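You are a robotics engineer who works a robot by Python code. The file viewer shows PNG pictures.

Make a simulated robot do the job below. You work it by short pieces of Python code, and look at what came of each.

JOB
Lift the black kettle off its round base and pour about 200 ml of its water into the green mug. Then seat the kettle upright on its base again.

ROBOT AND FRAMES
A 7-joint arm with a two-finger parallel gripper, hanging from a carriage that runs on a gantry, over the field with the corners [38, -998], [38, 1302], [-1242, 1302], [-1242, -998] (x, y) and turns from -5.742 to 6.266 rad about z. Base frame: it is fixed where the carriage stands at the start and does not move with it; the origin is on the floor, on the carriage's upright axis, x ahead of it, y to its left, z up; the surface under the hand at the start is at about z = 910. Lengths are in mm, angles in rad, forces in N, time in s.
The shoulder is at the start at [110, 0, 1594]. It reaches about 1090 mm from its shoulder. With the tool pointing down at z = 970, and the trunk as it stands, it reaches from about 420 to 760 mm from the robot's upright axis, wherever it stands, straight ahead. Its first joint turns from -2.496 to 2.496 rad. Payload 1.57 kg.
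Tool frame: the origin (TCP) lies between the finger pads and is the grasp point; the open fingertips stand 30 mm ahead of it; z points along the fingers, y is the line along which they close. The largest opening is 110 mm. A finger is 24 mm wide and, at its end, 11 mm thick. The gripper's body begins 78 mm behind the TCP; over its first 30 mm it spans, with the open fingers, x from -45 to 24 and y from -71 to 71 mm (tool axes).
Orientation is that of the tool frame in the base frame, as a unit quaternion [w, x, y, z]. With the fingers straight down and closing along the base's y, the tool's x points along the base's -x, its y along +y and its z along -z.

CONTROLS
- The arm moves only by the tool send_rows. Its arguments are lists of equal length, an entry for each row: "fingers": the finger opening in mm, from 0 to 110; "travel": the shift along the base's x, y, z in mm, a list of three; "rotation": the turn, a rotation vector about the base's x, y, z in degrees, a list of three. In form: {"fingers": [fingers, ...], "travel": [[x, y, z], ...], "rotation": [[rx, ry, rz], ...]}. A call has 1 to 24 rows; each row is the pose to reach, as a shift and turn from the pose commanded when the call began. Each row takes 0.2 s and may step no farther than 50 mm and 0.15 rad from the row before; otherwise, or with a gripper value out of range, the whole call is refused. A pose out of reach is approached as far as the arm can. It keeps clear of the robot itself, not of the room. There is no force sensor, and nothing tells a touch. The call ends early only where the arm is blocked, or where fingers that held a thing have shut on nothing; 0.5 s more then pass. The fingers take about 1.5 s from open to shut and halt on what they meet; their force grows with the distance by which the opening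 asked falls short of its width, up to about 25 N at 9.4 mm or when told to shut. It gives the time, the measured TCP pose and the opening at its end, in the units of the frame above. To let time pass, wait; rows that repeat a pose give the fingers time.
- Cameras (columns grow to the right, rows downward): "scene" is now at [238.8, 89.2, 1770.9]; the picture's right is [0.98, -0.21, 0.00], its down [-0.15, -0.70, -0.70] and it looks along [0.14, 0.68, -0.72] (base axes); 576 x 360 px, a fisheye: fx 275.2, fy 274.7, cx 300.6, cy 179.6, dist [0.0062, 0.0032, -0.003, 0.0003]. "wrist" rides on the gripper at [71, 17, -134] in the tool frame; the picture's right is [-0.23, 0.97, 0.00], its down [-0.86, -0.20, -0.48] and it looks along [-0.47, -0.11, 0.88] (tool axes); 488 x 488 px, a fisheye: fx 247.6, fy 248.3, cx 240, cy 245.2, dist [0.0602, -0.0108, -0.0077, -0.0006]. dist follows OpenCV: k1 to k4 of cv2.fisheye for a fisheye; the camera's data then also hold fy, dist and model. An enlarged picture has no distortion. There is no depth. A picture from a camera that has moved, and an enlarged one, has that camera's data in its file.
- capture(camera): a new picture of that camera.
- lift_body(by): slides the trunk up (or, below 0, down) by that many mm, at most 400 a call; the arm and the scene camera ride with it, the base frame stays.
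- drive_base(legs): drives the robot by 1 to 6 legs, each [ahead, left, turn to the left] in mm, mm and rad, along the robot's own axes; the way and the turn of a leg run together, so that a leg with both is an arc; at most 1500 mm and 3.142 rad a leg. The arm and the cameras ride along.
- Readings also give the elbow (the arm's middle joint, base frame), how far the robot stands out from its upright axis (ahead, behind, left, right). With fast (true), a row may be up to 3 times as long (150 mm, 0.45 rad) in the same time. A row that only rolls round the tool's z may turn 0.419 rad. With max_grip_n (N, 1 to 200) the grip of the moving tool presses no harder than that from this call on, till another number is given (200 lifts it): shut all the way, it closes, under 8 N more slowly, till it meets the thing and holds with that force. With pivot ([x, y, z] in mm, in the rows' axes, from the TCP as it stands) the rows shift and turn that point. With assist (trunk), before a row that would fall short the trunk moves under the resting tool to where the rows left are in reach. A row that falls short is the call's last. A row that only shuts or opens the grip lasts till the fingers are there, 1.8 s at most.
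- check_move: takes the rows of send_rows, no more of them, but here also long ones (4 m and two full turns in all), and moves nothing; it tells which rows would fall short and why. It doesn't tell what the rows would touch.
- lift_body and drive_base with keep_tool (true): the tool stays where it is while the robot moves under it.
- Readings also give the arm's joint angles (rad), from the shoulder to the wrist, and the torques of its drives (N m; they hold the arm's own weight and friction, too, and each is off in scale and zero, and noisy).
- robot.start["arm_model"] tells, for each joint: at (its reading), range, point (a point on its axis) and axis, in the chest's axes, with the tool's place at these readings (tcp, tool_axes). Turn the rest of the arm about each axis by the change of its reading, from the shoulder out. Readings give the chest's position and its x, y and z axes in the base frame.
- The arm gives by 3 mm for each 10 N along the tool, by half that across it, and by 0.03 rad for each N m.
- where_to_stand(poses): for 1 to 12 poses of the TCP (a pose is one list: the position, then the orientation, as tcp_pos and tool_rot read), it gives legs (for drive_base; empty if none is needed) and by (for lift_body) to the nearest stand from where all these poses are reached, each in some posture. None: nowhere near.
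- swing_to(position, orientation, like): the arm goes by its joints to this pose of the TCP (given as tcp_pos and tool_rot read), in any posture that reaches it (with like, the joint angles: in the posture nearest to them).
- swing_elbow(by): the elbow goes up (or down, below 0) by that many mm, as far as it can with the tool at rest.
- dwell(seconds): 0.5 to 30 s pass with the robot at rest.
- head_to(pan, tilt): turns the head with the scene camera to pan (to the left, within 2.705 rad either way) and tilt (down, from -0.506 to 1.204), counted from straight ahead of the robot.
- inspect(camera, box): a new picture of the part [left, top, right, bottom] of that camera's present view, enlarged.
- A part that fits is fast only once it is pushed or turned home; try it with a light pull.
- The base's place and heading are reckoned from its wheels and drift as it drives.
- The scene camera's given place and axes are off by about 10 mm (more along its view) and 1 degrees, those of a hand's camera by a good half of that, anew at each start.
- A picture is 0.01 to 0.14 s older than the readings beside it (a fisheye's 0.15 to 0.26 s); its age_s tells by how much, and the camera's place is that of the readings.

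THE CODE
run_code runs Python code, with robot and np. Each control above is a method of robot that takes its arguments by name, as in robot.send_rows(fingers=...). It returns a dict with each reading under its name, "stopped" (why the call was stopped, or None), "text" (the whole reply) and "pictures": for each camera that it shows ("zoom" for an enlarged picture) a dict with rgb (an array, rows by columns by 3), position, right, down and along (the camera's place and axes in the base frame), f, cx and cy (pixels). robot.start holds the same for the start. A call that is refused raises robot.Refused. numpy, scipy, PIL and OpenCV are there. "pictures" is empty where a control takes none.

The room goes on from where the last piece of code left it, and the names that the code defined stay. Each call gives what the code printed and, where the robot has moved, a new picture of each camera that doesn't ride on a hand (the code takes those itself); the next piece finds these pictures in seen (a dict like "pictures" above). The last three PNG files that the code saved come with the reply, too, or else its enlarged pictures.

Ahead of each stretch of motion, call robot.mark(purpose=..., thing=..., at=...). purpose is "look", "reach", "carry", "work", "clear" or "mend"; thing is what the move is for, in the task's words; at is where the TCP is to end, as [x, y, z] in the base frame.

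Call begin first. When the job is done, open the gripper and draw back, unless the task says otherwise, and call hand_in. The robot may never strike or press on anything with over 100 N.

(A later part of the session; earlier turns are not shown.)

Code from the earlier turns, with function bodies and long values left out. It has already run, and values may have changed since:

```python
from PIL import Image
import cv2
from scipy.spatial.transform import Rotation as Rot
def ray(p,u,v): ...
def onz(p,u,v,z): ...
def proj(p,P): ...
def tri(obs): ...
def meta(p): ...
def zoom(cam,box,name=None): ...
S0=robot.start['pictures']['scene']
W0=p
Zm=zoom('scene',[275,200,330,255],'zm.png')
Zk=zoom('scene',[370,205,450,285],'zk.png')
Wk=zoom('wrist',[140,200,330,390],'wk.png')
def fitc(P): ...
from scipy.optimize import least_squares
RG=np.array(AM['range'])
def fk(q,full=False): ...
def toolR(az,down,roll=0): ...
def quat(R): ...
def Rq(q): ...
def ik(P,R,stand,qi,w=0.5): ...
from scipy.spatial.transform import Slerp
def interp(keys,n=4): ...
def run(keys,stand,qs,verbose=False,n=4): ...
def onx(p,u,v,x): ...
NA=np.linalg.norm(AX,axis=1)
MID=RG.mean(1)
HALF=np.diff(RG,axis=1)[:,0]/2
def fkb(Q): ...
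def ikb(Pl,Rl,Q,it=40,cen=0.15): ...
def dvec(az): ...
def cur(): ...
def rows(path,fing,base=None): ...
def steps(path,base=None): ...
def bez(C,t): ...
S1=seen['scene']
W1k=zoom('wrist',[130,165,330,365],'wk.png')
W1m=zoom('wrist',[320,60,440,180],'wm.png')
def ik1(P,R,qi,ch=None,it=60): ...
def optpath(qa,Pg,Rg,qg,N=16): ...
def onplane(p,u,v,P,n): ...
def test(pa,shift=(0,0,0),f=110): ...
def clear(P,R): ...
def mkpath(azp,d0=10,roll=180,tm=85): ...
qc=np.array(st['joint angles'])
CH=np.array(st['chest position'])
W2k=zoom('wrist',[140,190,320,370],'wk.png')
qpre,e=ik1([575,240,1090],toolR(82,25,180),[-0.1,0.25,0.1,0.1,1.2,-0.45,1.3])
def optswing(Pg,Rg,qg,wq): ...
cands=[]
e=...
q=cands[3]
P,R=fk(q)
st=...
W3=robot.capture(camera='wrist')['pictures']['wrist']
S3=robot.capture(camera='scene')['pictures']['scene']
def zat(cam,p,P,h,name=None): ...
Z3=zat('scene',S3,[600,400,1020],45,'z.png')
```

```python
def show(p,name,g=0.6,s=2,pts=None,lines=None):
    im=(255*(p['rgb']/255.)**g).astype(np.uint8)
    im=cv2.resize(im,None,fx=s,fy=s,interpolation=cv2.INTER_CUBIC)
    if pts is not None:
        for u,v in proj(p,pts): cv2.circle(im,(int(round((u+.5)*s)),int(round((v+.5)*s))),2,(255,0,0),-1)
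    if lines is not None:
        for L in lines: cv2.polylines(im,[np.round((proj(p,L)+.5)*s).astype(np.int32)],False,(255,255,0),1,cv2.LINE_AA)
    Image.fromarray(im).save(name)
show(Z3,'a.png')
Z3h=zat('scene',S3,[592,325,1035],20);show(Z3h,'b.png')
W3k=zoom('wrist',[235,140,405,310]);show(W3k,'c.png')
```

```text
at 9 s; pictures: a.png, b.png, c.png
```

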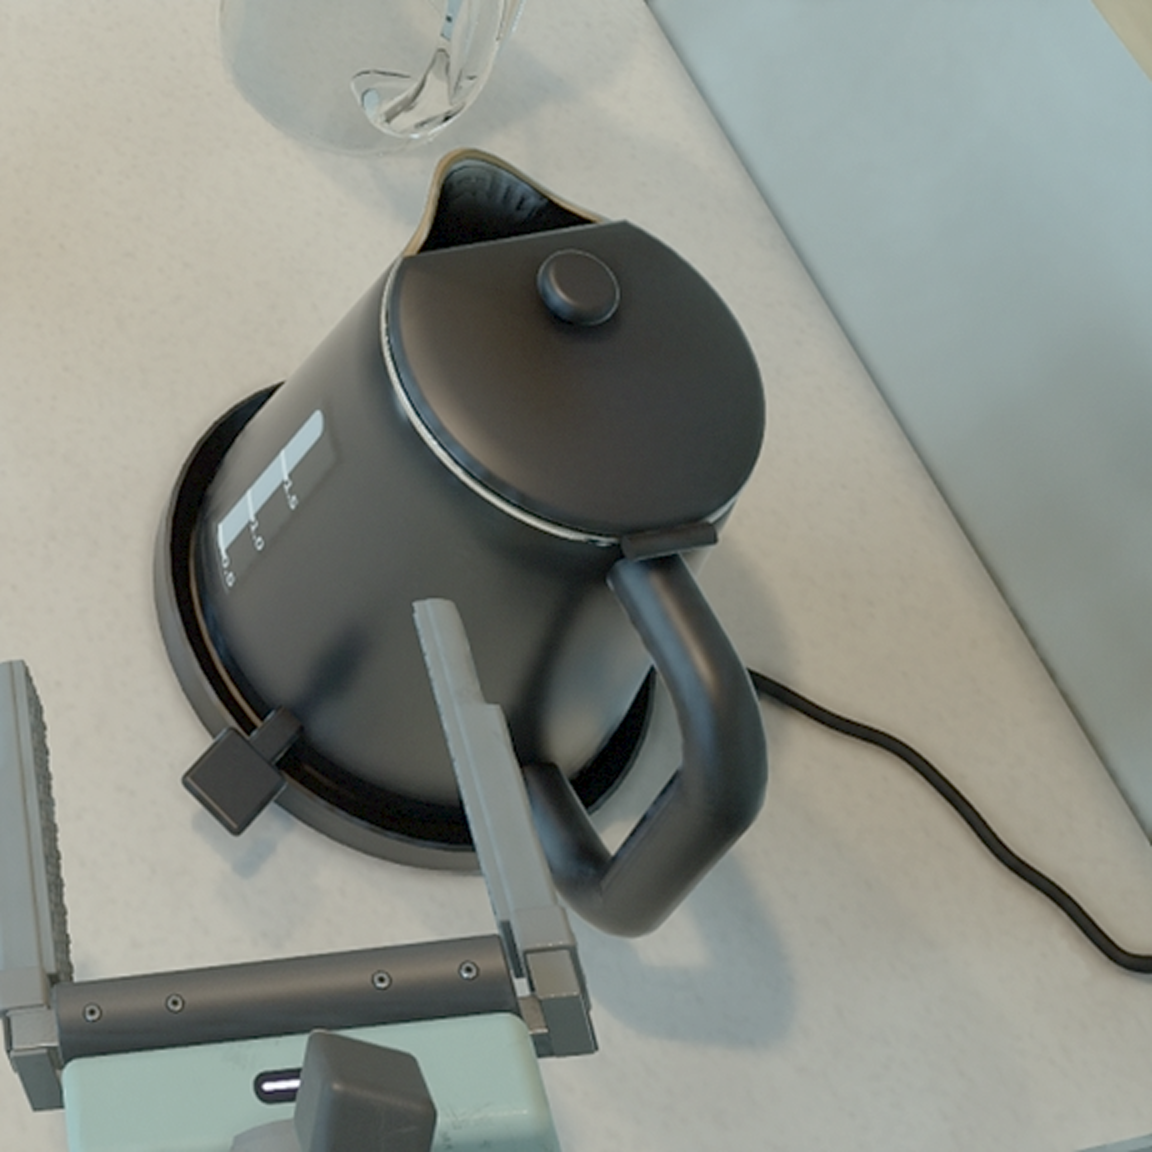

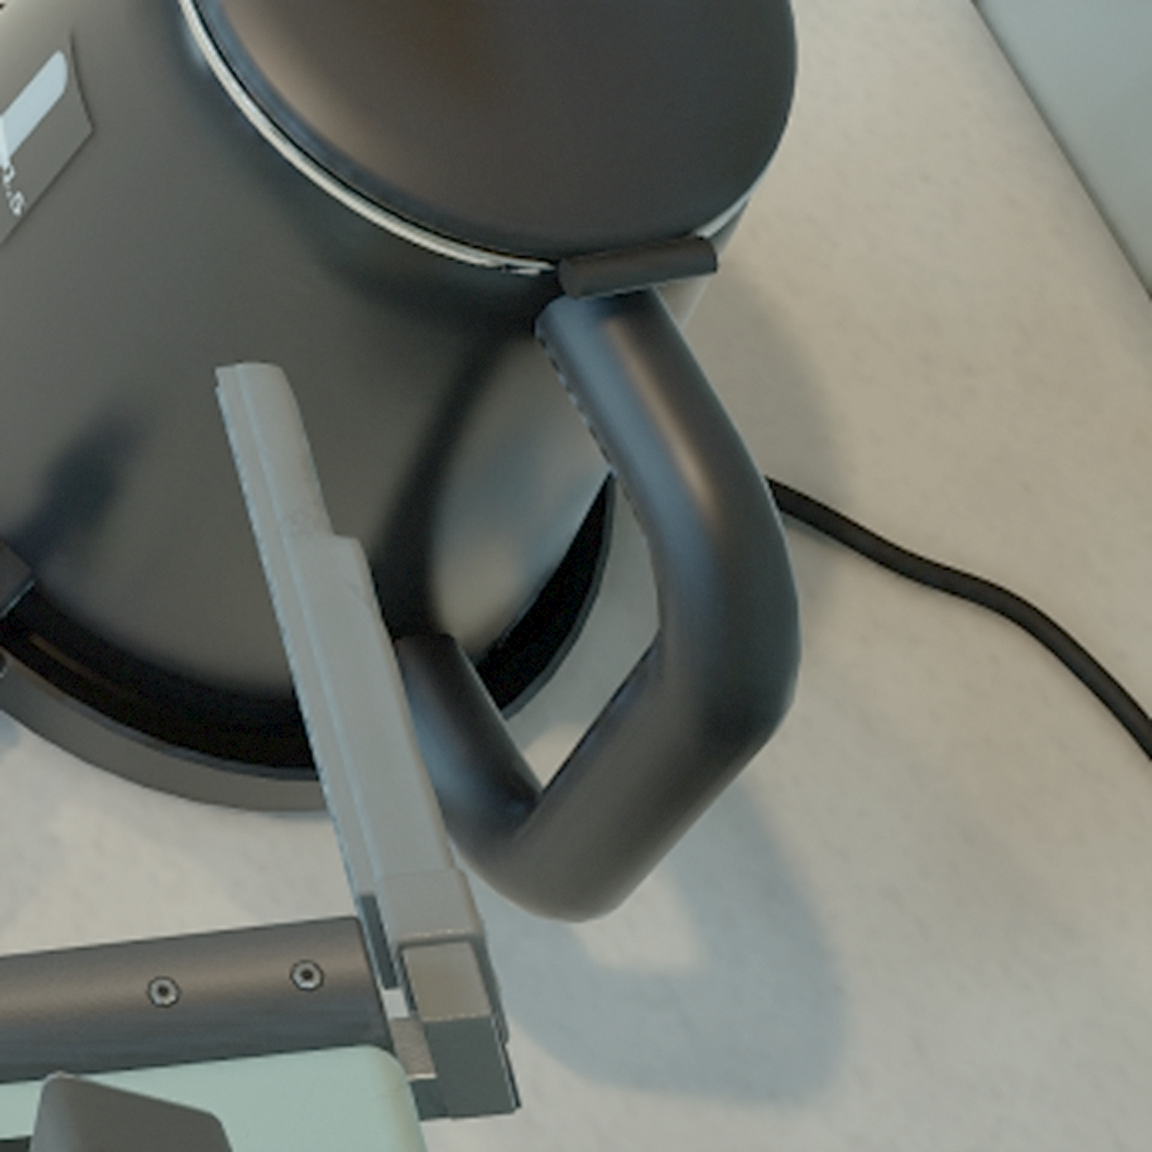

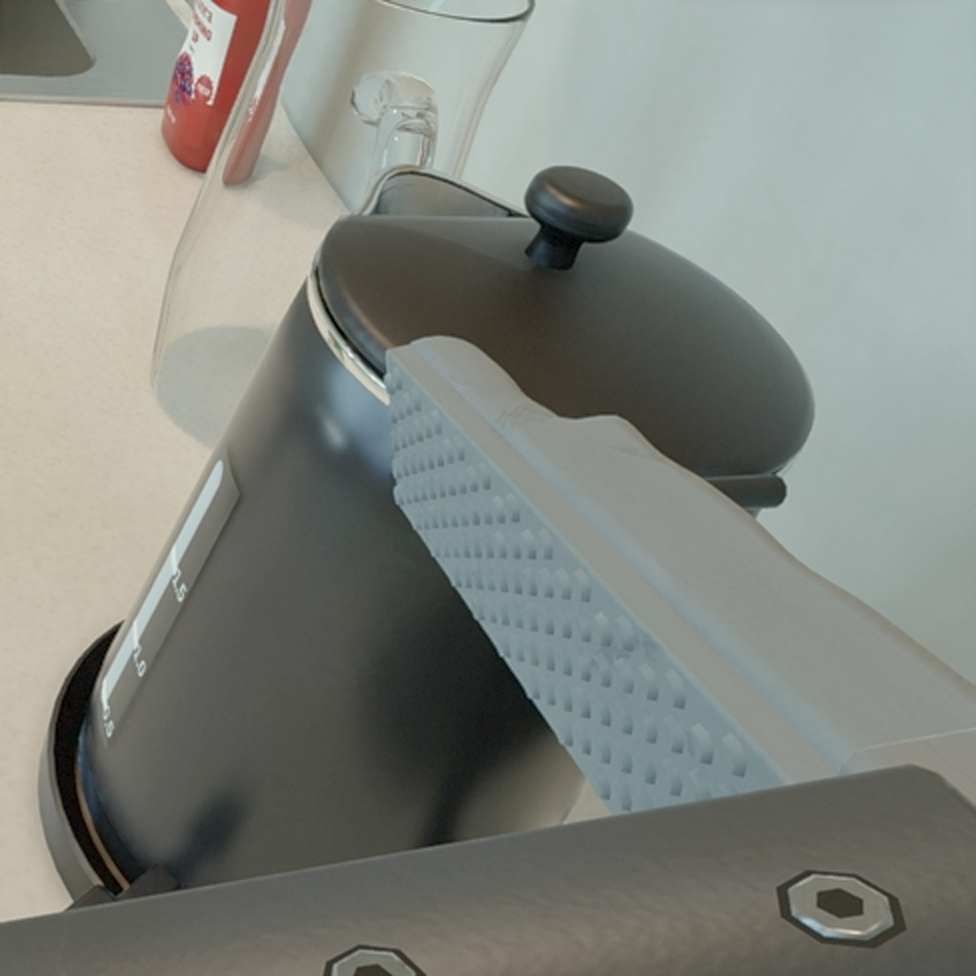

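```python
st3=st
Z3m=zat('scene',S3,[360,650,960],27);show(Z3m,'a.png',g=0.8)
W3m=zat('wrist',W3,[365,630,965],42);show(W3m,'b.png',g=0.8)
show(W1m,'c.png',g=0.8)
```

```text
at 9 s; pictures: a.png, b.png, c.png
```

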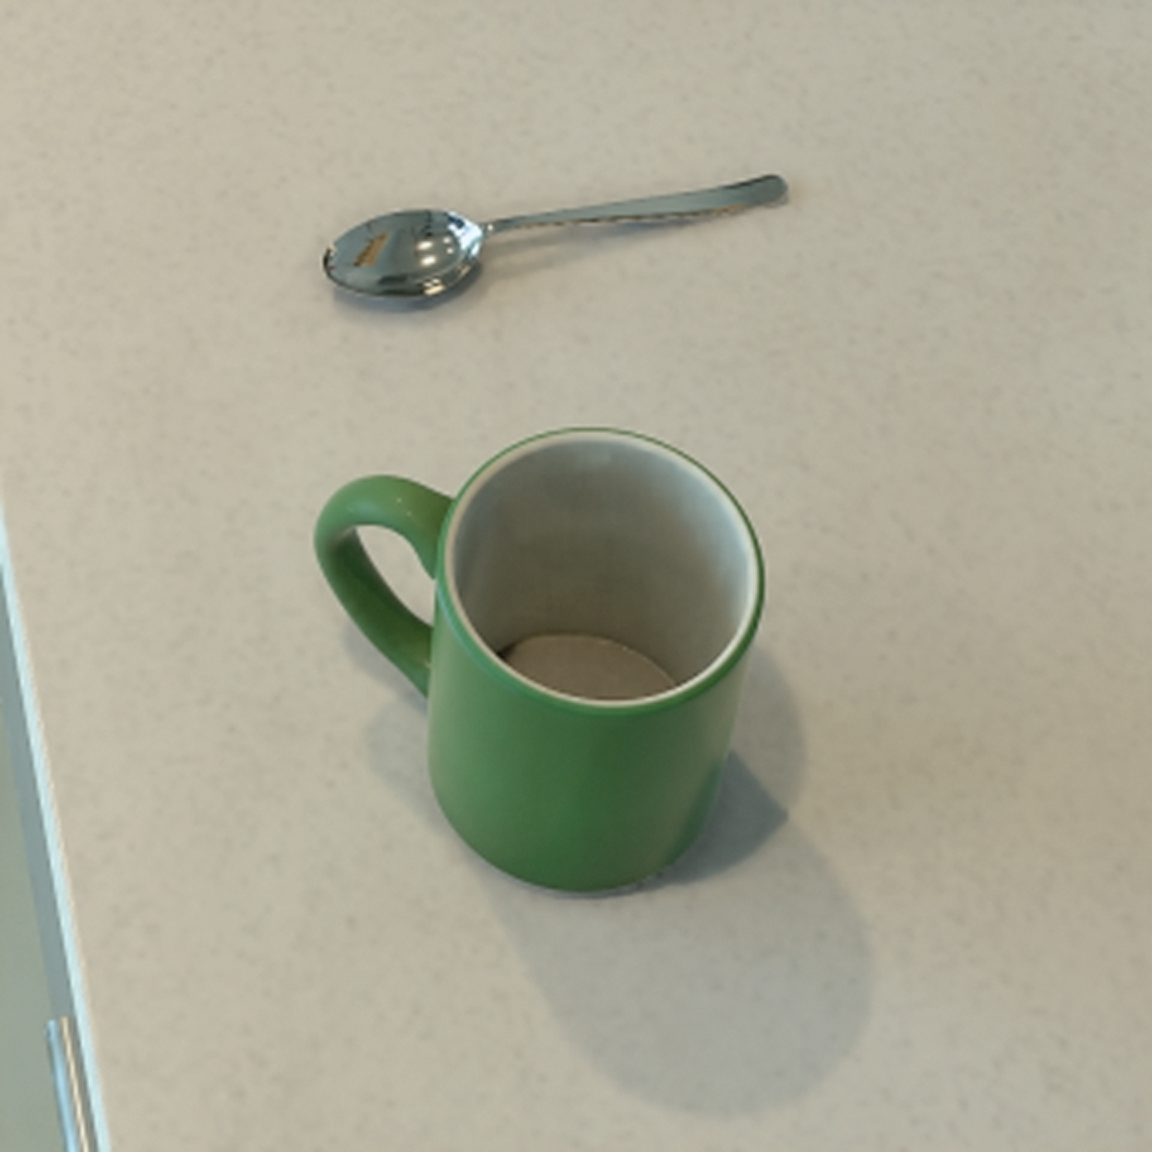

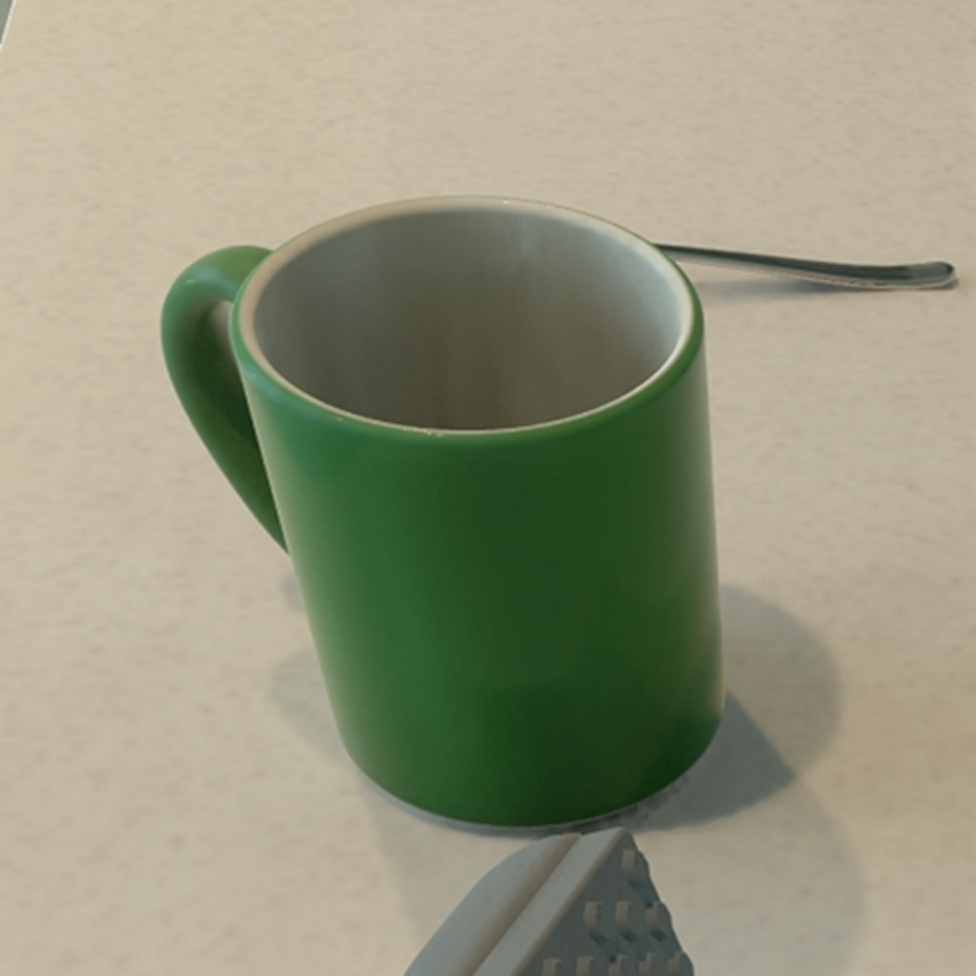

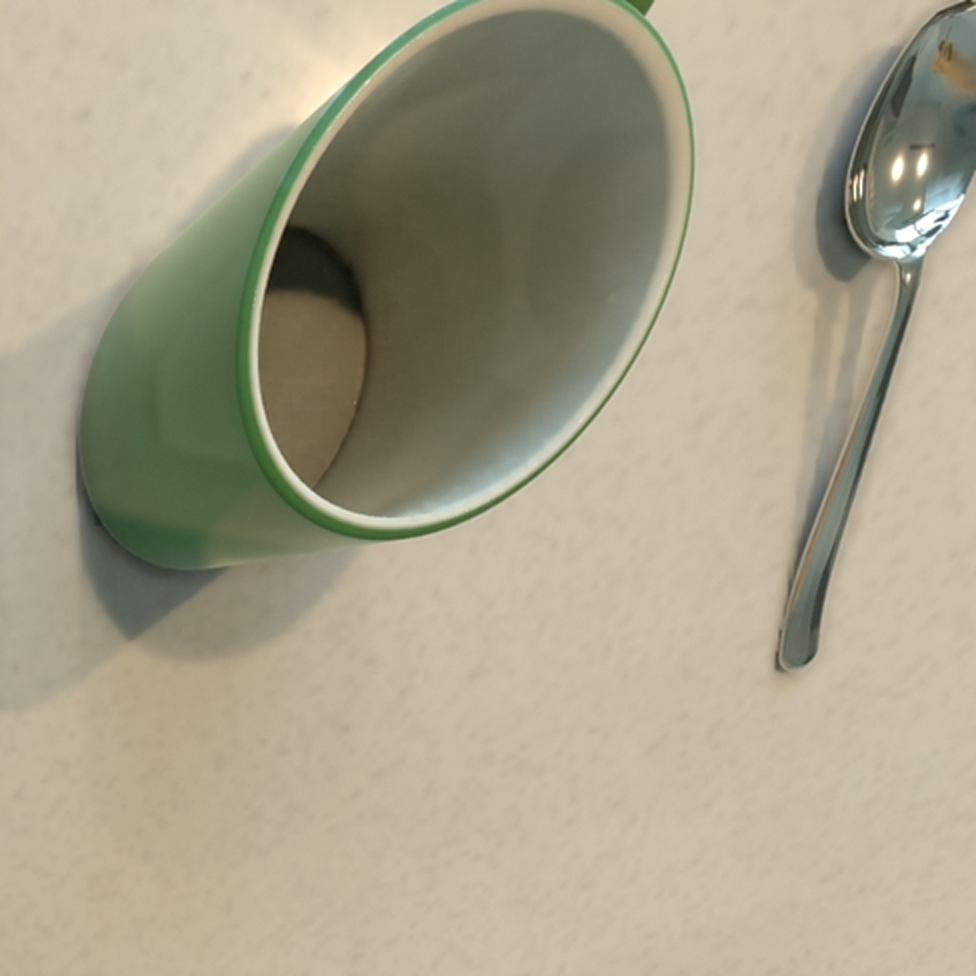

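```python
def corr(p,c):
    A=np.c_[p['right'],p['down'],p['along']];B=A@Rot.from_rotvec(c[3:]).as_matrix()
    q=dict(p);q['position']=np.array(p['position'])+A@c[:3];q['right'],q['down'],q['along']=B.T;return q
h=lambda U,V:(U/2-.25,V/2-.25)
F={'m05':[('w',Wk,276,238),('w',W1k,283,166),('w',W2k,300,231),('s',Z3,*h(222,540)),('w',W3k,*h(107,695))],
'm10':[('w',W1k,283,196),('w',W2k,302,269),('s',Z3,*h(250,505)),('w',W3k,*h(136,637))],
'm15':[('w',W1k,284,234),('s',Z3,*h(284,465)),('w',W3k,*h(174,560))],
'mtop':[('w',W1k,285,286),('s',Z3,*h(322,415)),('w',W3k,*h(221,462))],
'knob':[('s',Z3,*h(579,288)),('w',W3k,*h(579,204))],
'lidL':[('s',Z3,*h(403,257)),('w',W3k,*h(335,219))],
'hingeR':[('s',Z3,*h(715,532)),('w',W3k,*h(781,490)),('s',Zk,289,347)],
'spout':[('s',Z3,*h(465,150)),('w',W3k,*h(405,168))],
'spoon':[('s',Z3m,*h(788,186)),('w',W3m,*h(955,270)),('w',W1m,*h(795,669)),('s',Zm,423,51)],
'neck':[('s',Z3m,*h(484,229)),('w',W1m,*h(910,262)),('s',Zm,255,70)],
'shadow':[('s',Z3m,*h(790,817)),('w',W3m,*h(796,777)),('w',W1m,*h(131,640)),('w',W0,*h(794,242))],
'lever':[('w',W1k,153,121),('w',W2k,172,183),('s',Z3,*h(183,779))],
'lever2':[('w',W1k,188,151),('w',W2k,203,211),('s',Z3,*h(229,728)),('w',Wk,128,200)],
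'tipR':[('s',Z3,*h(414,604)),('w',W3k,*h(387,350))],
'scr1':[('s',Z3,*h(93,1012)),('w',W3,*h(140,692))],'scr2':[('s',Z3,*h(175,1002)),('w',W3,*h(240,689))],
'scr3':[('s',Z3,*h(380,980)),('w',W3,*h(620,639))],'scr4':[('s',Z3,*h(468,970)),('w',W3,*h(783,600))]}
RIM=[('s',Z3m,[h(*a) for a in [(446,560),(458,505),(500,457),(585,431),(680,457),(740,515),(757,580),(735,647),(690,688),(615,705),(540,690),(475,634)]]),
('w',W3m,[h(*a) for a in [(239,312),(270,255),(350,214),(470,197),(590,215),(665,257),(693,315),(660,375),(580,417),(470,432),(350,416),(270,372)]]),
('w',W1m,[h(*a) for a in [(249,350),(275,225),(335,115),(420,35),(640,22),(685,110),(684,225),(640,340),(560,445),(470,510),(390,530),(310,504),(262,435)]])]
names=list(F);X0=np.array([tri([(p,u,v) for c,p,u,v in F[k]])[0] for k in names])
P3,R3=np.array(st3['tcp_pos']),Rq(st3['tool_rot'])
def ba(x,verbose=False):
    C={'s':x[:6],'w':x[6:12]};m=x[12:16];X=x[16:].reshape(-1,3);r=[x[:3]/8,x[3:6]/0.014,x[6:9]/4.5,x[9:12]/0.008]
    for k,Xk in zip(names,X):
        for c,p,u,v in F[k]:
            pc=corr(p,C[c]);dd=Xk-pc['position'];e=np.cross(dd,ray(pc,u,v));r.append(e/(0.3 if np.linalg.norm(dd)<200 else 0.9))
            if verbose: print(k,c,round(np.linalg.norm(e),1),end='; ')
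    for c,p,uv in RIM:
        pc=corr(p,C[c]);e=np.array([np.linalg.norm(onz(pc,u,v,m[2])[:2]-m[:2])-m[3] for u,v in uv]);r.append(e/1.5)
        if verbose: print('\nrim',e)
    Tl={k:R3.T@(X[names.index(k)]-P3) for k in ('tipR','scr1','scr2','scr3','scr4')}
    r.append((Tl['tipR']-[12,55,30])/1.5)
    r.append(np.r_[Tl['scr1']-Tl['scr4']*[1,-1,1],Tl['scr2']-Tl['scr3']*[1,-1,1]]/0.7)
    pc=corr(W3m,C['w']);r.append(np.cross(P3+R3@(Tl['tipR']*[1,-1,1])-pc['position'],ray(pc,*h(627,830)))/0.4)
    if verbose: print(Tl)
    return np.concatenate(r)
s=least_squares(ba,np.r_[np.zeros(12),360,625,1005,37,X0.ravel()],loss='soft_l1',x_scale='jac')
CS,CW=s.x[:6],s.x[6:12];MUG=s.x[12:16];XF=dict(zip(names,s.x[16:].reshape(-1,3)))
ba(s.x,True);print(CS,CW,MUG)
for k in XF: print(k,XF[k])
```

```text
m05 w 0.5; m05 w 0.3; m05 w 0.7; m05 s 0.1; m05 w 0.7; m10 w 0.6; m10 w 0.1; m10 s 0.4; m10 w 0.2; m15 w 0.4; m15 s 0.5; m15 w 0.1; mtop w 0.2; mtop s 0.1; mtop w 0.1; knob s 0.2; knob w 0.2; lidL s 0.2; lidL w 0.2; hingeR s 0.4; hingeR w 0.8; hingeR s 0.3; spout s 0.4; spout w 0.4; spoon s 0.3; spoon w 0.5; spoon w 0.6; spoon s 0.0; neck s 0.0; neck w 0.7; neck s 0.7; shadow s 1.2; shadow w 0.4; shadow w 0.5; shadow w 3.3; lever w 0.7; lever w 1.0; lever s 0.5; lever2 w 1.4; lever2 w 1.0; lever2 s 0.4; lever2 w 1.3; tipR s 0.3; tipR w 0.0; scr1 s 0.1; scr1 w 0.1; scr2 s 0.2; scr2 w 0.0; scr3 s 0.0; scr3 w 0.0; scr4 s 0.2; scr4 w 0.1; 
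rim [-0.173 -0.007  0.179 -0.036 -0.845 -0.63  -0.541 -0.179  0.499  0.253
  0.298 -0.864]

rim [ 0.138  0.386  0.306  0.288  0.264 -0.064 -0.118  0.067  0.539  0.266
  0.217 -0.245]

rim [ 0.007 -0.248 -0.244 -0.78  -0.116  0.178  0.521  0.126 -0.273  0.023
  0.252  0.208  0.076]
{'tipR': array([10.826, 55.757, 29.176]), 'scr1': array([ 22.341, -45.728, -87.383]), 'scr2': array([ 22.651, -25.011, -87.727]), 'scr3': array([ 22.561,  24.963, -87.827]), 'scr4': array([ 22.078,  45.64 , -87.516])}
[-3.043 -4.537 -6.138  0.007 -0.001 -0.026] [ 3.736  0.538  8.253 -0.002 -0.008  0.002] [ 363.08   634.959 1005.216   38.156]
m05 [534.597 445.385 961.356]
m10 [537.625 444.222 992.789]
m15 [ 541.017  443.31  1027.357]
mtop [ 544.332  442.527 1065.649]
knob [ 607.859  435.116 1146.43 ]
lidL [ 567.502  466.105 1124.275]
hingeR [ 622.491  360.547 1124.101]
spout [ 609.348  502.802 1119.712]
spoon [467.849 801.625 912.772]
neck [376.062 796.936 920.47 ]
shadow [413.68  611.599 909.307]
lever [493.088 372.311 944.419]
lever2 [517.215 386.187 943.338]
tipR [ 495.644  340.174 1176.011]
scr1 [ 365.894  255.887 1184.867]
scr2 [ 384.649  252.287 1192.911]
scr3 [ 430.339  243.936 1211.353]
scr4 [ 449.472  240.624 1218.484]
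at 9 s; pictures: none, as the robot has not moved
```

```python
z3=corr(Z3,CS);z3h=corr(Z3h,CS);w1k=corr(W1k,CW);w3k=corr(W3k,CW);z3m=corr(Z3m,CS);w1m=corr(W1m,CW);w3m=corr(W3m,CW);w2k=corr(W2k,CW);wk=corr(Wk,CW)
print('lid',fitc([onz(z3,*h(*a),1123) for a in [(628,222),(690,265),(740,325),(765,400),(755,465),(725,510),(590,533),(520,505),(450,450),(402,380),(388,310)]]))
a,b=onz(z3,*h(403,257),1124),onz(z3,*h(627,221),1124);print(a,b,np.degrees(np.arctan2(*(b-a)[1::-1])))
a,b=onz(z3h,*h(570,276),1124),onz(z3h,*h(712,254),1124);print(a,b,np.degrees(np.arctan2(*(b-a)[1::-1])))
print('base foot',fitc([onz(z3,*h(*a),910) for a in [(154,580),(165,650),(200,720),(300,820),(380,857),(460,871)]]))
for zz in (925,930,935):
    print('base rim inner',zz,fitc([onz(z3,*h(*a),zz) for a in [(280,384),(220,425),(183,485),(171,550),(185,625),(225,705),(320,800),(400,835),(465,846),(600,797),(640,735),(654,680)]]),
      fitc([onz(wk,*a,zz) for a in [(150,201),(200,174),(260,162),(320,168),(370,186),(410,213)]]))
KC=np.array([607.5,424,0]);KAZ=89.;d=dvec(KAZ);n=dvec(KAZ+90)
def prof(p,uv):
    return [(round(-(X-KC)@d),round(X[2])) for X in [onplane(p,*a,KC,n) for a in uv]]
print('centre',prof(z3h,[h(*a) for a in [(600,310),(640,385),(690,470),(722,555),(732,640),(722,695),(690,740),(640,800),(590,850),(550,850),(505,795),(465,720),(425,655)]]))
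print('centre w1',prof(w1k,[(160,290),(125,300),(100,318),(87,338),(80,360)]))
for zz in (914,918,922):
    print('mug floor',zz,[round(np.linalg.norm(onz(z3m,*h(*a),zz)[:2]-MUG[:2]),1) for a in [(505,649),(535,637),(570,633),(610,640),(645,657),(672,681)]],[round(np.linalg.norm(onz(w1m,*h(*a),zz)[:2]-MUG[:2]),1) for a in [(292,226),(330,243),(358,290),(368,345),(357,410),(320,483)]])
print('mug inner',[round(np.linalg.norm(onz(w1m,*h(*a),1004)[:2]-MUG[:2]),1) for a in [(258,350),(290,215),(345,118),(668,160),(640,305),(545,435),(400,517),(315,492),(272,430)]])
print('mug outer',[round(np.linalg.norm(onz(w1m,*h(*a),1003)[:2]-MUG[:2]),1) for a in [(694,150),(655,325),(560,455),(390,541),(330,100)]])
def sil(p,u,v,C):
    r=ray(p,u,v);o=p['position'];t=((C[:2]-o[:2])@r[:2])/(r[:2]@r[:2]);X=o+t*r;return round(np.linalg.norm(X[:2]-C[:2]),1),round(X[2])
print('mug sil',[sil(w3m,*h(*a),MUG) for a in [(231,330),(290,555),(340,735),(704,320),(715,520),(725,700),(253,325),(681,320)]])
print('kettle sil',[sil(w1k,*a,KC) for a in [(166,235),(161,280),(158,345),(388,235),(395,275),(400,305)]],[sil(w3k,*h(*a),KC) for a in [(305,285),(225,430),(120,625),(90,690)]])
```

```text
lid (array([608.087, 422.924]), np.float64(59.412642193645674), np.float64(0.32599048438888123))
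[ 567.885  466.149 1124.   ] [ 649.25  465.13 1124.  ] -0.7171857742877891
[ 593.347  361.698 1124.   ] [ 621.984  360.735 1124.   ] -1.92527071066192
base foot (array([607.331, 423.621]), np.float64(90.33385986146575), np.float64(0.29821502145583895))
base rim inner 925 (array([610.782, 425.56 ]), np.float64(89.24955823511208), np.float64(0.6018879963029778)) (array([606.554, 427.758]), np.float64(85.66301654940102), np.float64(0.343550018659821))
base rim inner 930 (array([608.483, 423.906]), np.float64(88.7981026022703), np.float64(0.5988434352805452)) (array([601.153, 428.911]), np.float64(83.52893860479514), np.float64(0.3349913366612868))
base rim inner 935 (array([606.183, 422.252]), np.float64(88.34664696942987), np.float64(0.5957988742581354)) (array([595.752, 430.064]), np.float64(81.39486066020623), np.float64(0.3264326546626744))
centre [(63, 1105), (78, 1106), (95, 1108), (109, 1105), (120, 1094), (126, 1081), (128, 1063), (129, 1034), (129, 1006), (124, 989), (111, 981), (96, 978), (81, 973)]
centre w1 [(83, 966), (107, 971), (121, 986), (125, 1004), (123, 1023)]
mug floor 914 [np.float64(35.0), np.float64(35.5), np.float64(35.7), np.float64(35.5), np.float64(35.0), np.float64(34.4)] [np.float64(34.8), np.float64(35.8), np.float64(35.7), np.float64(36.1), np.float64(36.0), np.float64(35.9)]
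mug floor 918 [np.float64(33.1), np.float64(33.3), np.float64(33.3), np.float64(33.1), np.float64(32.8), np.float64(32.5)] [np.float64(33.4), np.float64(33.9), np.float64(33.4), np.float64(33.8), np.float64(33.9), np.float64(34.4)]
mug floor 922 [np.float64(31.3), np.float64(31.1), np.float64(30.9), np.float64(30.7), np.float64(30.6), np.float64(30.7)] [np.float64(31.9), np.float64(32.0), np.float64(31.2), np.float64(31.5), np.float64(31.8), np.float64(33.0)]
mug inner [np.float64(35.9), np.float64(35.5), np.float64(36.0), np.float64(35.9), np.float64(36.0), np.float64(34.6), np.float64(36.1), np.float64(36.0), np.float64(35.8)]
mug outer [np.float64(40.9), np.float64(41.2), np.float64(40.4), np.float64(40.1), np.float64(39.9)]
mug sil [(np.float64(39.8), 1006), (np.float64(39.2), 957), (np.float64(38.1), 912), (np.float64(39.8), 1003), (np.float64(38.8), 957), (np.float64(37.8), 911), (np.float64(36.2), 1006), (np.float64(35.8), 1003)]
kettle sil [(np.float64(77.4), 964), (np.float64(72.2), 1007), (np.float64(64.3), 1055), (np.float64(78.2), 967), (np.float64(74.6), 1006), (np.float64(72.2), 1030)] [(np.float64(58.3), 1111), (np.float64(65.0), 1063), (np.float64(76.3), 977), (np.float64(79.4), 941)]
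at 9 s; pictures: none, as the robot has not moved
```

```python
from scipy.optimize import linprog
HC=np.array([(60,1105),(78,1105),(95,1106),(109,1103),(120,1093),(126,1080),(127,1060),(127,1030),(127,1005),(122,988),(109,976),(96,972),(78,969)],float)
sL=np.r_[0,np.cumsum(np.linalg.norm(np.diff(HC,axis=0),axis=1))];ss=np.arange(0,sL[-1],3.)
HP=np.c_[np.interp(ss,sL,HC[:,0]),np.interp(ss,sL,HC[:,1])]
rb=lambda z:np.interp(z,[930,965,1006,1060,1115],[80,77.7,73.3,65,58.3])
def cap(d0,zt,stop,th,mu=1.,mu2=0.5):
    a=np.radians(d0);tz=np.array([-np.cos(a),-np.sin(a)]);tx=np.array([-np.sin(a),np.cos(a)])
    e=[12*tx,-12*tx];need=[rb(zt+k[1])-k[0] for k in e];T=np.array([max(need)+0.5,zt]);S=T+e[int(np.argmax(need))]
    C=HP[(np.abs((HP-T)@tx)<=12)&((HP-T)@tz<=0)]
    if len(C)==0: return 0
    t=np.radians(th);g=np.array([-np.sin(t),-np.cos(t)]);G=np.array([3-22*np.sin(t),980+25*(th/80)**2])
    cr=lambda p,f:p[0]*f[1]-p[1]*f[0]
    D=[np.array([np.cos(b),np.sin(b)]) for b in np.linspace(0,2*np.pi,16,endpoint=False)]
    cols=[[*g,0]]+[[*f,cr(c-G,f)] for c in C for f in D]
    if stop:
        nn=np.array([-np.cos(.14),-np.sin(.14)]);tt=np.array([-nn[1],nn[0]])
        cols+=[[*(nn+k*tt),cr(S-G,nn+k*tt)] for k in (-mu2,mu2)]
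    A=np.array(cols).T;U=np.zeros((len(C),A.shape[1]))
    for i in range(len(C)):U[i,1+16*i:17+16*i]=1
    r=linprog(np.r_[-1,np.zeros(A.shape[1]-1)],A_ub=U,b_ub=np.full(len(C),50*mu/len(C)),A_eq=A,b_eq=np.zeros(3))
    return -r.fun
for d0,zs in [(-30,(1102,1108)),(-15,(1100,1106)),(0,(1097,1040,980)),(15,(1060,1020,976)),(30,(1060,1010,978,974,968)),(38,(1050,1005,978,973,967)),(45,(1040,1000,973))]:
    for zt in zs: print(d0,zt,'free',[round(cap(d0,zt,0,t),1) for t in (0,30,80)],'stop',[round(cap(d0,zt,1,t),1) for t in (0,30,80)],'stop mu2=0',round(cap(d0,zt,1,0,mu2=0),1))
```

```text
-30 1102 free [10.2, 17.4, 23.5] stop [10.3, 17.4, 23.7] stop mu2=0 10.2
-30 1108 free [12.0, 21.7, 18.8] stop [12.2, 21.7, 20.0] stop mu2=0 12.0
-15 1100 free [10.0, 19.8, 16.5] stop [14.0, 24.1, 16.6] stop mu2=0 10.0
-15 1106 free [9.1, 20.9, 12.2] stop [13.4, 25.4, 13.9] stop mu2=0 9.1
0 1097 free [9.0, 22.4, 11.0] stop [17.8, 32.2, 11.1] stop mu2=0 10.5
0 1040 free [2.4, 3.4, 24.7] stop [12.4, 14.8, 35.7] stop mu2=0 2.7
0 980 free [6.4, 6.4, 12.7] stop [10.8, 9.9, 16.2] stop mu2=0 6.9
15 1060 free [2.4, 4.2, 6.4] stop [10.1, 15.2, 21.0] stop mu2=0 2.4
15 1020 free [2.4, 3.2, 38.2] stop [8.5, 10.4, 44.9] stop mu2=0 2.4
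15 976 free [6.7, 6.9, 14.5] stop [6.9, 7.0, 14.5] stop mu2=0 6.7
30 1060 free [2.5, 4.9, 4.9] stop [16.2, 24.0, 10.9] stop mu2=0 4.7
30 1010 free [2.7, 3.7, 29.0] stop [14.7, 17.0, 34.7] stop mu2=0 4.3
30 978 free [6.5, 7.4, 22.9] stop [12.4, 12.5, 26.4] stop mu2=0 6.7
30 974 free [7.3, 7.7, 17.5] stop [9.0, 9.0, 17.9] stop mu2=0 7.3
30 968 free [7.2, 7.5, 16.1] stop [9.7, 9.4, 17.4] stop mu2=0 7.2
38 1050 free [2.5, 4.7, 5.1] stop [19.4, 26.6, 7.4] stop mu2=0 7.8
38 1005 free [3.0, 4.3, 23.8] stop [18.8, 20.9, 24.0] stop mu2=0 8.0
38 978 free [6.0, 7.1, 28.3] stop [15.9, 16.0, 33.2] stop mu2=0 8.3
38 973 free [7.8, 8.7, 24.2] stop [13.3, 13.1, 25.6] stop mu2=0 8.3
38 967 free [7.9, 8.4, 18.8] stop [12.0, 11.5, 20.8] stop mu2=0 8.1
45 1040 free [2.7, 5.2, 5.9] stop [22.8, 29.3, 5.9] stop mu2=0 11.4
45 1000 free [3.3, 4.7, 23.6] stop [21.5, 23.2, 23.6] stop mu2=0 10.8
45 973 free [8.5, 10.0, 32.0] stop [17.1, 16.8, 32.3] stop mu2=0 11.3
at 9 s; pictures: none, as the robot has not moved
```

```python
s0,s1,s3=corr(S0,CS),corr(S1,CS),corr(S3,CS)
print('shelf corner',tri([(s0,485.5,237),(s1,453,270),(s3,479,263)]),tri([(s0,359.5,66),(s1,361,101),(s3,377,99)]))
KC=np.array([607.5,423.3,0]);KAZ=89.3
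def kp(r,z): return KC-dvec(KAZ)*r+[0,0,z]
Rg=toolR(KAZ,0,180);G=kp(96,1097);LIP=Rg.T@(kp(-80,1120)-G);M3=np.array([*MUG[:2],0])
def pourpose(azp,t,zl,back):
    R=toolR(azp,t,180);return (M3-dvec(azp)*back+[0,0,zl]-R@LIP,R)
for azp in (105,120,135):
    ks=[([500,235,1125],toolR(80,9,170)),(kp(190,1097),Rg),(G,Rg),(G+[0,0,50],Rg)]+[pourpose(azp,*a) for a in [(20,1130,70),(35,1090,40),(50,1060,25),(60,1040,18),(70,1030,15),(78,1025,15),(84,1025,15),(90,1025,15)]]
    print(azp,test(ks,f=60));print([np.round(P-233*R[:,2]) for P,R in ks])
    q=np.array(st['joint angles'])
    for P,R in ks:
        q,e=ik1(P,R,q);print('  ',q,round(e,1),np.round(fk(q,True)[2][3]+CH))
```

```text
shelf corner (array([ 617.699,  244.852, 1406.269]), [3.92925944817562, 1.0633899139892542, 3.6602683583784077]) (array([ 617.35 ,  926.205, 1430.361]), [9.933396490698462, 14.031624433783932, 5.470988949575972])
105 would fall short: row 2, 3, 4 (row 2: the arm can't take that pose from this posture; short by 45.0 mm and 0.105 rad; another posture of the arm reaches the last pose; with assist the robot looks for a place from which the rows are in reach)
[array([ 460.,    8., 1161.]), array([ 602.,    0., 1097.]), array([ 603.,   94., 1097.]), array([ 603.,   94., 1147.]), array([ 483.,  189., 1248.]), array([ 464.,  260., 1306.]), array([ 442.,  340., 1359.]), array([ 426.,  401., 1383.]), array([ 409.,  464., 1406.]), array([ 395.,  517., 1420.]), array([ 384.,  557., 1429.]), array([ 373.,  598., 1434.])]
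   [ 0.015  0.137  0.131  0.246  1.661 -0.511  1.241] 0.0 [ 224.  -21. 1208.]
   [ 0.274  0.367 -0.036 -0.135  1.298 -0.556  0.544] 63.4 [ 433.  -44. 1349.]
   [ 0.038  0.288  0.006  0.019  1.475 -0.548  0.917] 78.5 [ 376.   32. 1282.]
   [ 0.132  0.381 -0.052 -0.134  1.467 -0.518  0.607] 29.2 [ 445.   20. 1363.]
   [ 0.725  0.367 -0.547 -0.172  1.09  -0.316  0.808] 0.0 [ 415.   22. 1411.]
   [ 0.485  0.497 -0.604 -0.236  1.493 -0.255  0.764] 0.0 [ 421.  115. 1496.]
   [ 0.205  0.598 -0.596 -0.259  1.516 -0.229  1.049] 0.0 [ 390.  215. 1560.]
   [-0.012  0.616 -0.526 -0.237  1.117 -0.219  1.518] 0.0 [ 368.  273. 1580.]
   [-0.254  0.62  -0.429 -0.211  0.674 -0.252  1.966] 0.0 [ 339.  328. 1595.]
   [-0.375  0.605 -0.391 -0.163  0.371 -0.319  2.27 ] 0.0 [ 317.  356. 1585.]
   [-0.45   0.58  -0.365 -0.11   0.192 -0.393  2.42 ] 0.0 [ 304.  372. 1565.]
   [-0.718  0.559 -0.2   -0.079  0.043 -0.451  2.415] 0.0 [ 277.  408. 1550.]
120 would fall short: row 2, 3, 4, 5 (row 2: the arm can't take that pose from this posture; short by 45.0 mm and 0.105 rad; another posture of the arm reaches the last pose; with assist the robot looks for a place from which the rows are in reach)
[array([ 460.,    8., 1161.]), array([ 602.,    0., 1097.]), array([ 603.,   94., 1097.]), array([ 603.,   94., 1147.]), array([ 594.,  235., 1248.]), array([ 557.,  299., 1306.]), array([ 516.,  370., 1359.]), array([ 484.,  425., 1383.]), array([ 451.,  482., 1406.]), array([ 424.,  529., 1420.]), array([ 403.,  565., 1429.]), array([ 382.,  602., 1434.])]
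   [ 0.015  0.137  0.131  0.246  1.661 -0.511  1.241] 0.0 [ 224.  -21. 1208.]
   [ 0.274  0.367 -0.036 -0.135  1.298 -0.556  0.544] 63.4 [ 433.  -44. 1349.]
   [ 0.038  0.288  0.006  0.019  1.475 -0.548  0.917] 78.5 [ 376.   32. 1282.]
   [ 0.132  0.381 -0.052 -0.134  1.467 -0.518  0.607] 29.2 [ 445.   20. 1363.]
   [ 0.157  0.387 -0.241 -0.034  0.991 -0.507  1.065] 0.0 [ 438.  103. 1380.]
   [ 0.26   0.435 -0.414 -0.069  0.827 -0.409  1.253] 0.0 [ 436.  135. 1438.]
   [ 0.14   0.512 -0.469 -0.108  0.759 -0.35   1.473] 0.0 [ 420.  200. 1503.]
   [-0.003  0.543 -0.463 -0.112  0.624 -0.342  1.685] 0.0 [ 395.  252. 1528.]
   [-0.139  0.554 -0.454 -0.091  0.416 -0.372  1.941] 0.0 [ 364.  297. 1537.]
   [-0.252  0.54  -0.433 -0.052  0.22  -0.428  2.115] 0.0 [ 338.  328. 1526.]
   [-0.387  0.53  -0.381 -0.027  0.1   -0.472  2.184] 0.0 [ 316.  357. 1518.]
   [-0.657  0.535 -0.234 -0.033  0.016 -0.491  2.17 ] 0.0 [ 285.  399. 1524.]
135 would fall short: row 2, 3, 4, 5, 6, 7, 8, 12 (row 2: the arm can't take that pose from this posture; short by 45.0 mm and 0.105 rad; the last pose is in reach with the trunk moved by -100.0 mm; with assist the robot looks for a place from which the rows are in reach)
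[array([ 460.,    8., 1161.]), array([ 602.,    0., 1097.]), array([ 603.,   94., 1097.]), array([ 603.,   94., 1147.]), array([ 690.,  308., 1248.]), array([ 638.,  360., 1306.]), array([ 579.,  419., 1359.]), array([ 534.,  464., 1383.]), array([ 488.,  510., 1406.]), array([ 450.,  548., 1420.]), array([ 420.,  578., 1429.]), array([ 390.,  608., 1434.])]
   [ 0.015  0.137  0.131  0.246  1.661 -0.511  1.241] 0.0 [ 224.  -21. 1208.]
   [ 0.274  0.367 -0.036 -0.135  1.298 -0.556  0.544] 63.4 [ 433.  -44. 1349.]
   [ 0.038  0.288  0.006  0.019  1.475 -0.548  0.917] 78.5 [ 376.   32. 1282.]
   [ 0.132  0.381 -0.052 -0.134  1.467 -0.518  0.607] 29.2 [ 445.   20. 1363.]
   [-0.053  0.379 -0.171  0.06   1.21  -0.607  1.219] 126.0 [ 420.  154. 1366.]
   [-0.329  0.369 -0.047  0.139  0.893 -0.64   1.417] 43.5 [ 391.  199. 1351.]
   [-0.424  0.434 -0.069  0.064  0.653 -0.568  1.392] 9.1 [ 398.  256. 1416.]
   [-0.337  0.485 -0.206 -0.008  0.48  -0.49   1.475] 0.0 [ 395.  286. 1472.]
   [-0.347  0.502 -0.282 -0.008  0.314 -0.481  1.66 ] 0.0 [ 368.  317. 1490.]
   [-0.44   0.512 -0.283 -0.009  0.187 -0.488  1.774] 0.0 [ 339.  348. 1501.]
   [-0.562  0.521 -0.247 -0.012  0.097 -0.496  1.834] 0.0 [ 313.  375. 1509.]
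   [-0.879  0.523 -0.069 -0.01  -0.    -0.51   1.802] 0.0 [ 269.  412. 1511.]
at 9 s; pictures: scene
```

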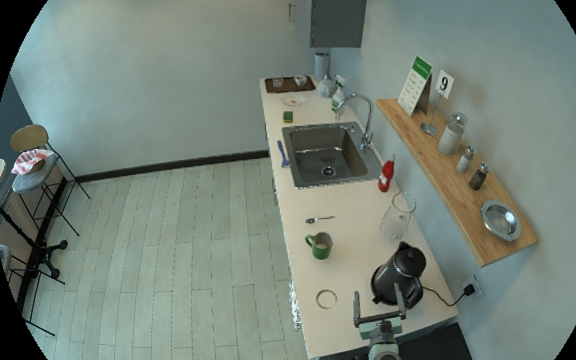

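```python
def seq(azp):
    return [(kp(185,1097),Rg),(G,Rg),(G+[0,0,50],Rg),pourpose((azp+90)/2,20,1135,70)]+[pourpose(azp,*a) for a in [(50,1060,25),(65,1035,18),(78,1025,15),(88,1025,15)]]
grid=np.array([(x,y,z) for x in (-80,-40,0,30) for y in (-140,-90,-40,10,60) for z in (1604,1644)],float)
for azp in (105,115,125):
    ks=seq(azp);path=[ks[0]]+interp(ks,3)
    B=grid;Q=np.tile([0.1,0.2,-0.05,0.15,1.4,-0.5,1.1],(len(B),1))
    worst=np.zeros(len(B));um=np.zeros(len(B));sv=np.full(len(B),1e9);Qs=[]
    for i,(P,R) in enumerate(path):
        Q,e=ikb(P-B,R[None],Q,it=60 if i==0 else 20)
        worst=np.maximum(worst,e);um=np.maximum(um,np.abs((Q-MID)/HALF).max(1));Qs.append(Q)
        sv=np.minimum(sv,np.linalg.svd(fkb(Q)[2]/NA,compute_uv=False)[:,-1])
    Qs=np.array(Qs);sc=um+worst*0.05-sv*0.002
    print(azp)
    for j in np.argsort(sc)[:6]:
        full=ks+ks[-2::-1]
        print(B[j],round(um[j],2),round(worst[j],1),round(sv[j]),Qs[3,j],Qs[-1,j],'\n     ',test(full,B[j]-CH,60)[:150])
```

```text
105
[  30.  -40. 1604.] 0.92 0.0 62 [ 0.082  0.182 -0.076  0.16   1.453 -0.505  1.197] [-1.537  0.539  0.273  0.003  0.002 -0.533  2.299] 
      every row is in reach
[  30.   10. 1604.] 0.96 0.0 71 [ 0.048  0.177 -0.001  0.175  1.557 -0.534  1.23 ] [-1.778  0.537  0.457  0.012 -0.003 -0.541  2.172] 
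      every row is in reach
[  30.   60. 1604.] 0.99 0.0 75 [ 0.06   0.174  0.05   0.178  1.621 -0.564  1.236] [-1.958  0.467  0.596  0.083  0.194 -0.606  2.132] 
      would fall short: row 8 (row 8: joint 3, 6 at its end (1 is at the shoulder); short by 8.0 mm and 0.052 rad; another posture of the arm reaches the la
[   0.   10. 1604.] 0.95 0.0 41 [ 0.451  0.197 -0.212  0.107  1.174 -0.525  1.096] [-1.671  0.539  0.415  0.008 -0.005 -0.538  2.149] 
      every row is in reach
[   0.   60. 1604.] 0.98 0.0 56 [ 0.349  0.195 -0.109  0.144  1.321 -0.567  1.176] [-1.862  0.511  0.562  0.043  0.066 -0.57   2.057] 
      every row is in reach
[   0.   10. 1644.] 0.91 5.3 9 [ 0.026  0.257  0.009  0.012  1.558 -0.533  0.82 ] [-1.626  0.519  0.386 -0.007  0.038 -0.506  2.162] 
      would fall short: row 1, 2, 14, 15 (row 1: the arm can't take that pose from this posture; short by 6.0 mm and 0.017 rad; the last pose is in reach wi
115
[  30.  -40. 1604.] 0.91 0.0 60 [ 0.082  0.182 -0.076  0.16   1.453 -0.505  1.197] [-1.482  0.54   0.243  0.001  0.007 -0.533  2.131] 
      every row is in reach
[  30.   10. 1604.] 0.96 0.0 71 [ 0.048  0.177 -0.001  0.175  1.557 -0.534  1.23 ] [-1.734  0.539  0.436  0.008 -0.005 -0.54   1.997] 
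      every row is in reach
[  30.   60. 1604.] 0.99 0.0 76 [ 0.06   0.174  0.05   0.178  1.621 -0.564  1.236] [-1.926  0.494  0.58   0.059  0.117 -0.586  1.924] 
      every row is in reach
[   0.   10. 1604.] 0.95 0.0 41 [ 0.451  0.197 -0.212  0.107  1.174 -0.525  1.096] [-1.625  0.54   0.391  0.005 -0.004 -0.537  1.977] 
      every row is in reach
[   0.   60. 1604.] 0.98 0.0 56 [ 0.349  0.195 -0.109  0.144  1.321 -0.567  1.176] [-1.819  0.525  0.542  0.028  0.03  -0.559  1.873] 
      every row is in reach
[   0.   10. 1644.] 0.91 5.3 9 [ 0.026  0.257  0.009  0.012  1.558 -0.533  0.82 ] [-1.578  0.521  0.36  -0.009  0.037 -0.505  1.99 ] 
      would fall short: row 1, 2, 14, 15 (row 1: the arm can't take that pose from this posture; short by 6.0 mm and 0.017 rad; the last pose is in reach wi
125
[  30.  -40. 1604.] 0.91 0.0 53 [ 0.082  0.182 -0.076  0.16   1.453 -0.505  1.197] [-1.416  0.541  0.203 -0.001  0.012 -0.533  1.972] 
      every row is in reach
[  30.   10. 1604.] 0.95 0.0 71 [ 0.048  0.177 -0.001  0.175  1.557 -0.534  1.23 ] [-1.686  0.542  0.409  0.003 -0.006 -0.538  1.827] 
      every row is in reach
[  30.   60. 1604.] 0.98 0.0 76 [ 0.06   0.174  0.05   0.178  1.621 -0.564  1.236] [-1.883  0.52   0.559  0.033  0.044 -0.565  1.731] 
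      every row is in reach
[   0.   10. 1604.] 0.94 0.0 41 [ 0.451  0.197 -0.212  0.107  1.174 -0.525  1.096] [-1.573  0.542  0.362  0.001 -0.003 -0.537  1.81 ] 
      every row is in reach
[   0.   60. 1604.] 0.97 0.0 56 [ 0.349  0.195 -0.109  0.144  1.321 -0.567  1.176] [-1.77   0.537  0.517  0.014  0.    -0.548  1.697] 
      every row is in reach
[  30.  -40. 1644.] 0.98 0.0 25 [ 0.296  0.237 -0.171 -0.005  1.357 -0.472  0.746] [-0.705  0.533 -0.309 -0.028  0.042 -0.486  2.278] 
      every row is in reach
at 9 s; pictures: scene
```

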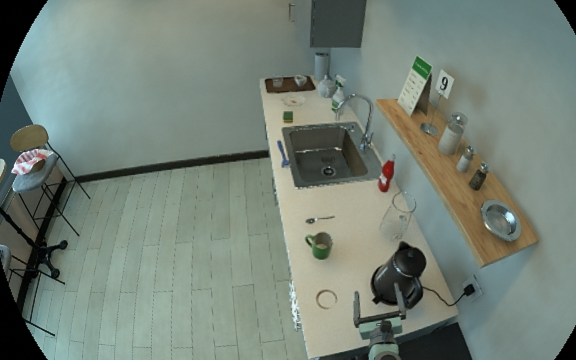

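```python
PRE=kp(192,1099)
robot.mark(purpose='reach',thing='black kettle',at=[float(a) for a in PRE])
st=robot.drive_base(legs=[[104,-54,0]]);print(st['stopped'],st['tcp_pos'],st['robot x, y, heading'])
def ease(n): 
    t=np.linspace(0,1,n+1)[1:];return t*t*(3-2*t)
def curve(C,Ra,Rb,n):
    sl=Slerp([0,1],Rot.from_matrix([Ra,Rb]));return [(bez(C,t),sl(t).as_matrix()) for t in ease(n)]
if st['stopped'] is None:
    P0,Ra=cur();pa=curve([P0,[570,232,1150],PRE+[0,0,40]],Ra,Rg,8)
    rr=rows(pa,110-50*ease(8));c=robot.check_move(**rr)['text'];print(steps(pa),c)
    if c.startswith('every'):
        st=robot.send_rows(**rr);print(st['stopped'],st['tcp_pos'])
        if st['stopped'] is None: st=robot.lift_body(by=-40)
print(st['text'])
st4=st
W4=robot.capture(camera='wrist')['pictures']['wrist'];show(W4,'a.png',g=0.7)
S4=robot.capture(camera='scene')['pictures']['scene']
Z4=zat('scene',S4,[605,350,1060],45);show(Z4,'b.png')
```

```text
None [543.3, 265.1, 1155.4] [24.8, -40.9, 0.004]
(np.float64(13.555703935067982), 0.10184171643905901) every row is in reach
None [605.1, 232.2, 1139.3]
time_s: 14.0
tcp_pos: [606.5, 229.9, 1099.3]
tool_rot: [-0.496, 0.502, 0.497, 0.505]
gripper_width: 59.3
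joint angles: [0.756, 0.15, -0.312, 0.12, 0.89, -0.56, 1.101]
joint torques: [-0.94, 7.34, -12.1, 2.78, 2.99, -0.85, -0.07]
elbow: [406.7, -68.2, 1197.3]
trunk travel left (down, up): [-542.0, 53.0]
robot x, y, heading: [25.1, -41.1, 0.004]
stands out: [643.0, 140.0, 305.0, 128.0]
chest position: [25.1, -43.9, 1603.2]
chest axes: [[1.0, 0.0, 0.0001], [0.0, 1.0, -0.0001], [-0.0001, 0.0001, 1.0]]
head pan, tilt: [1.363, 0.801]
at 14 s; pictures: scene, a.png, b.png
```

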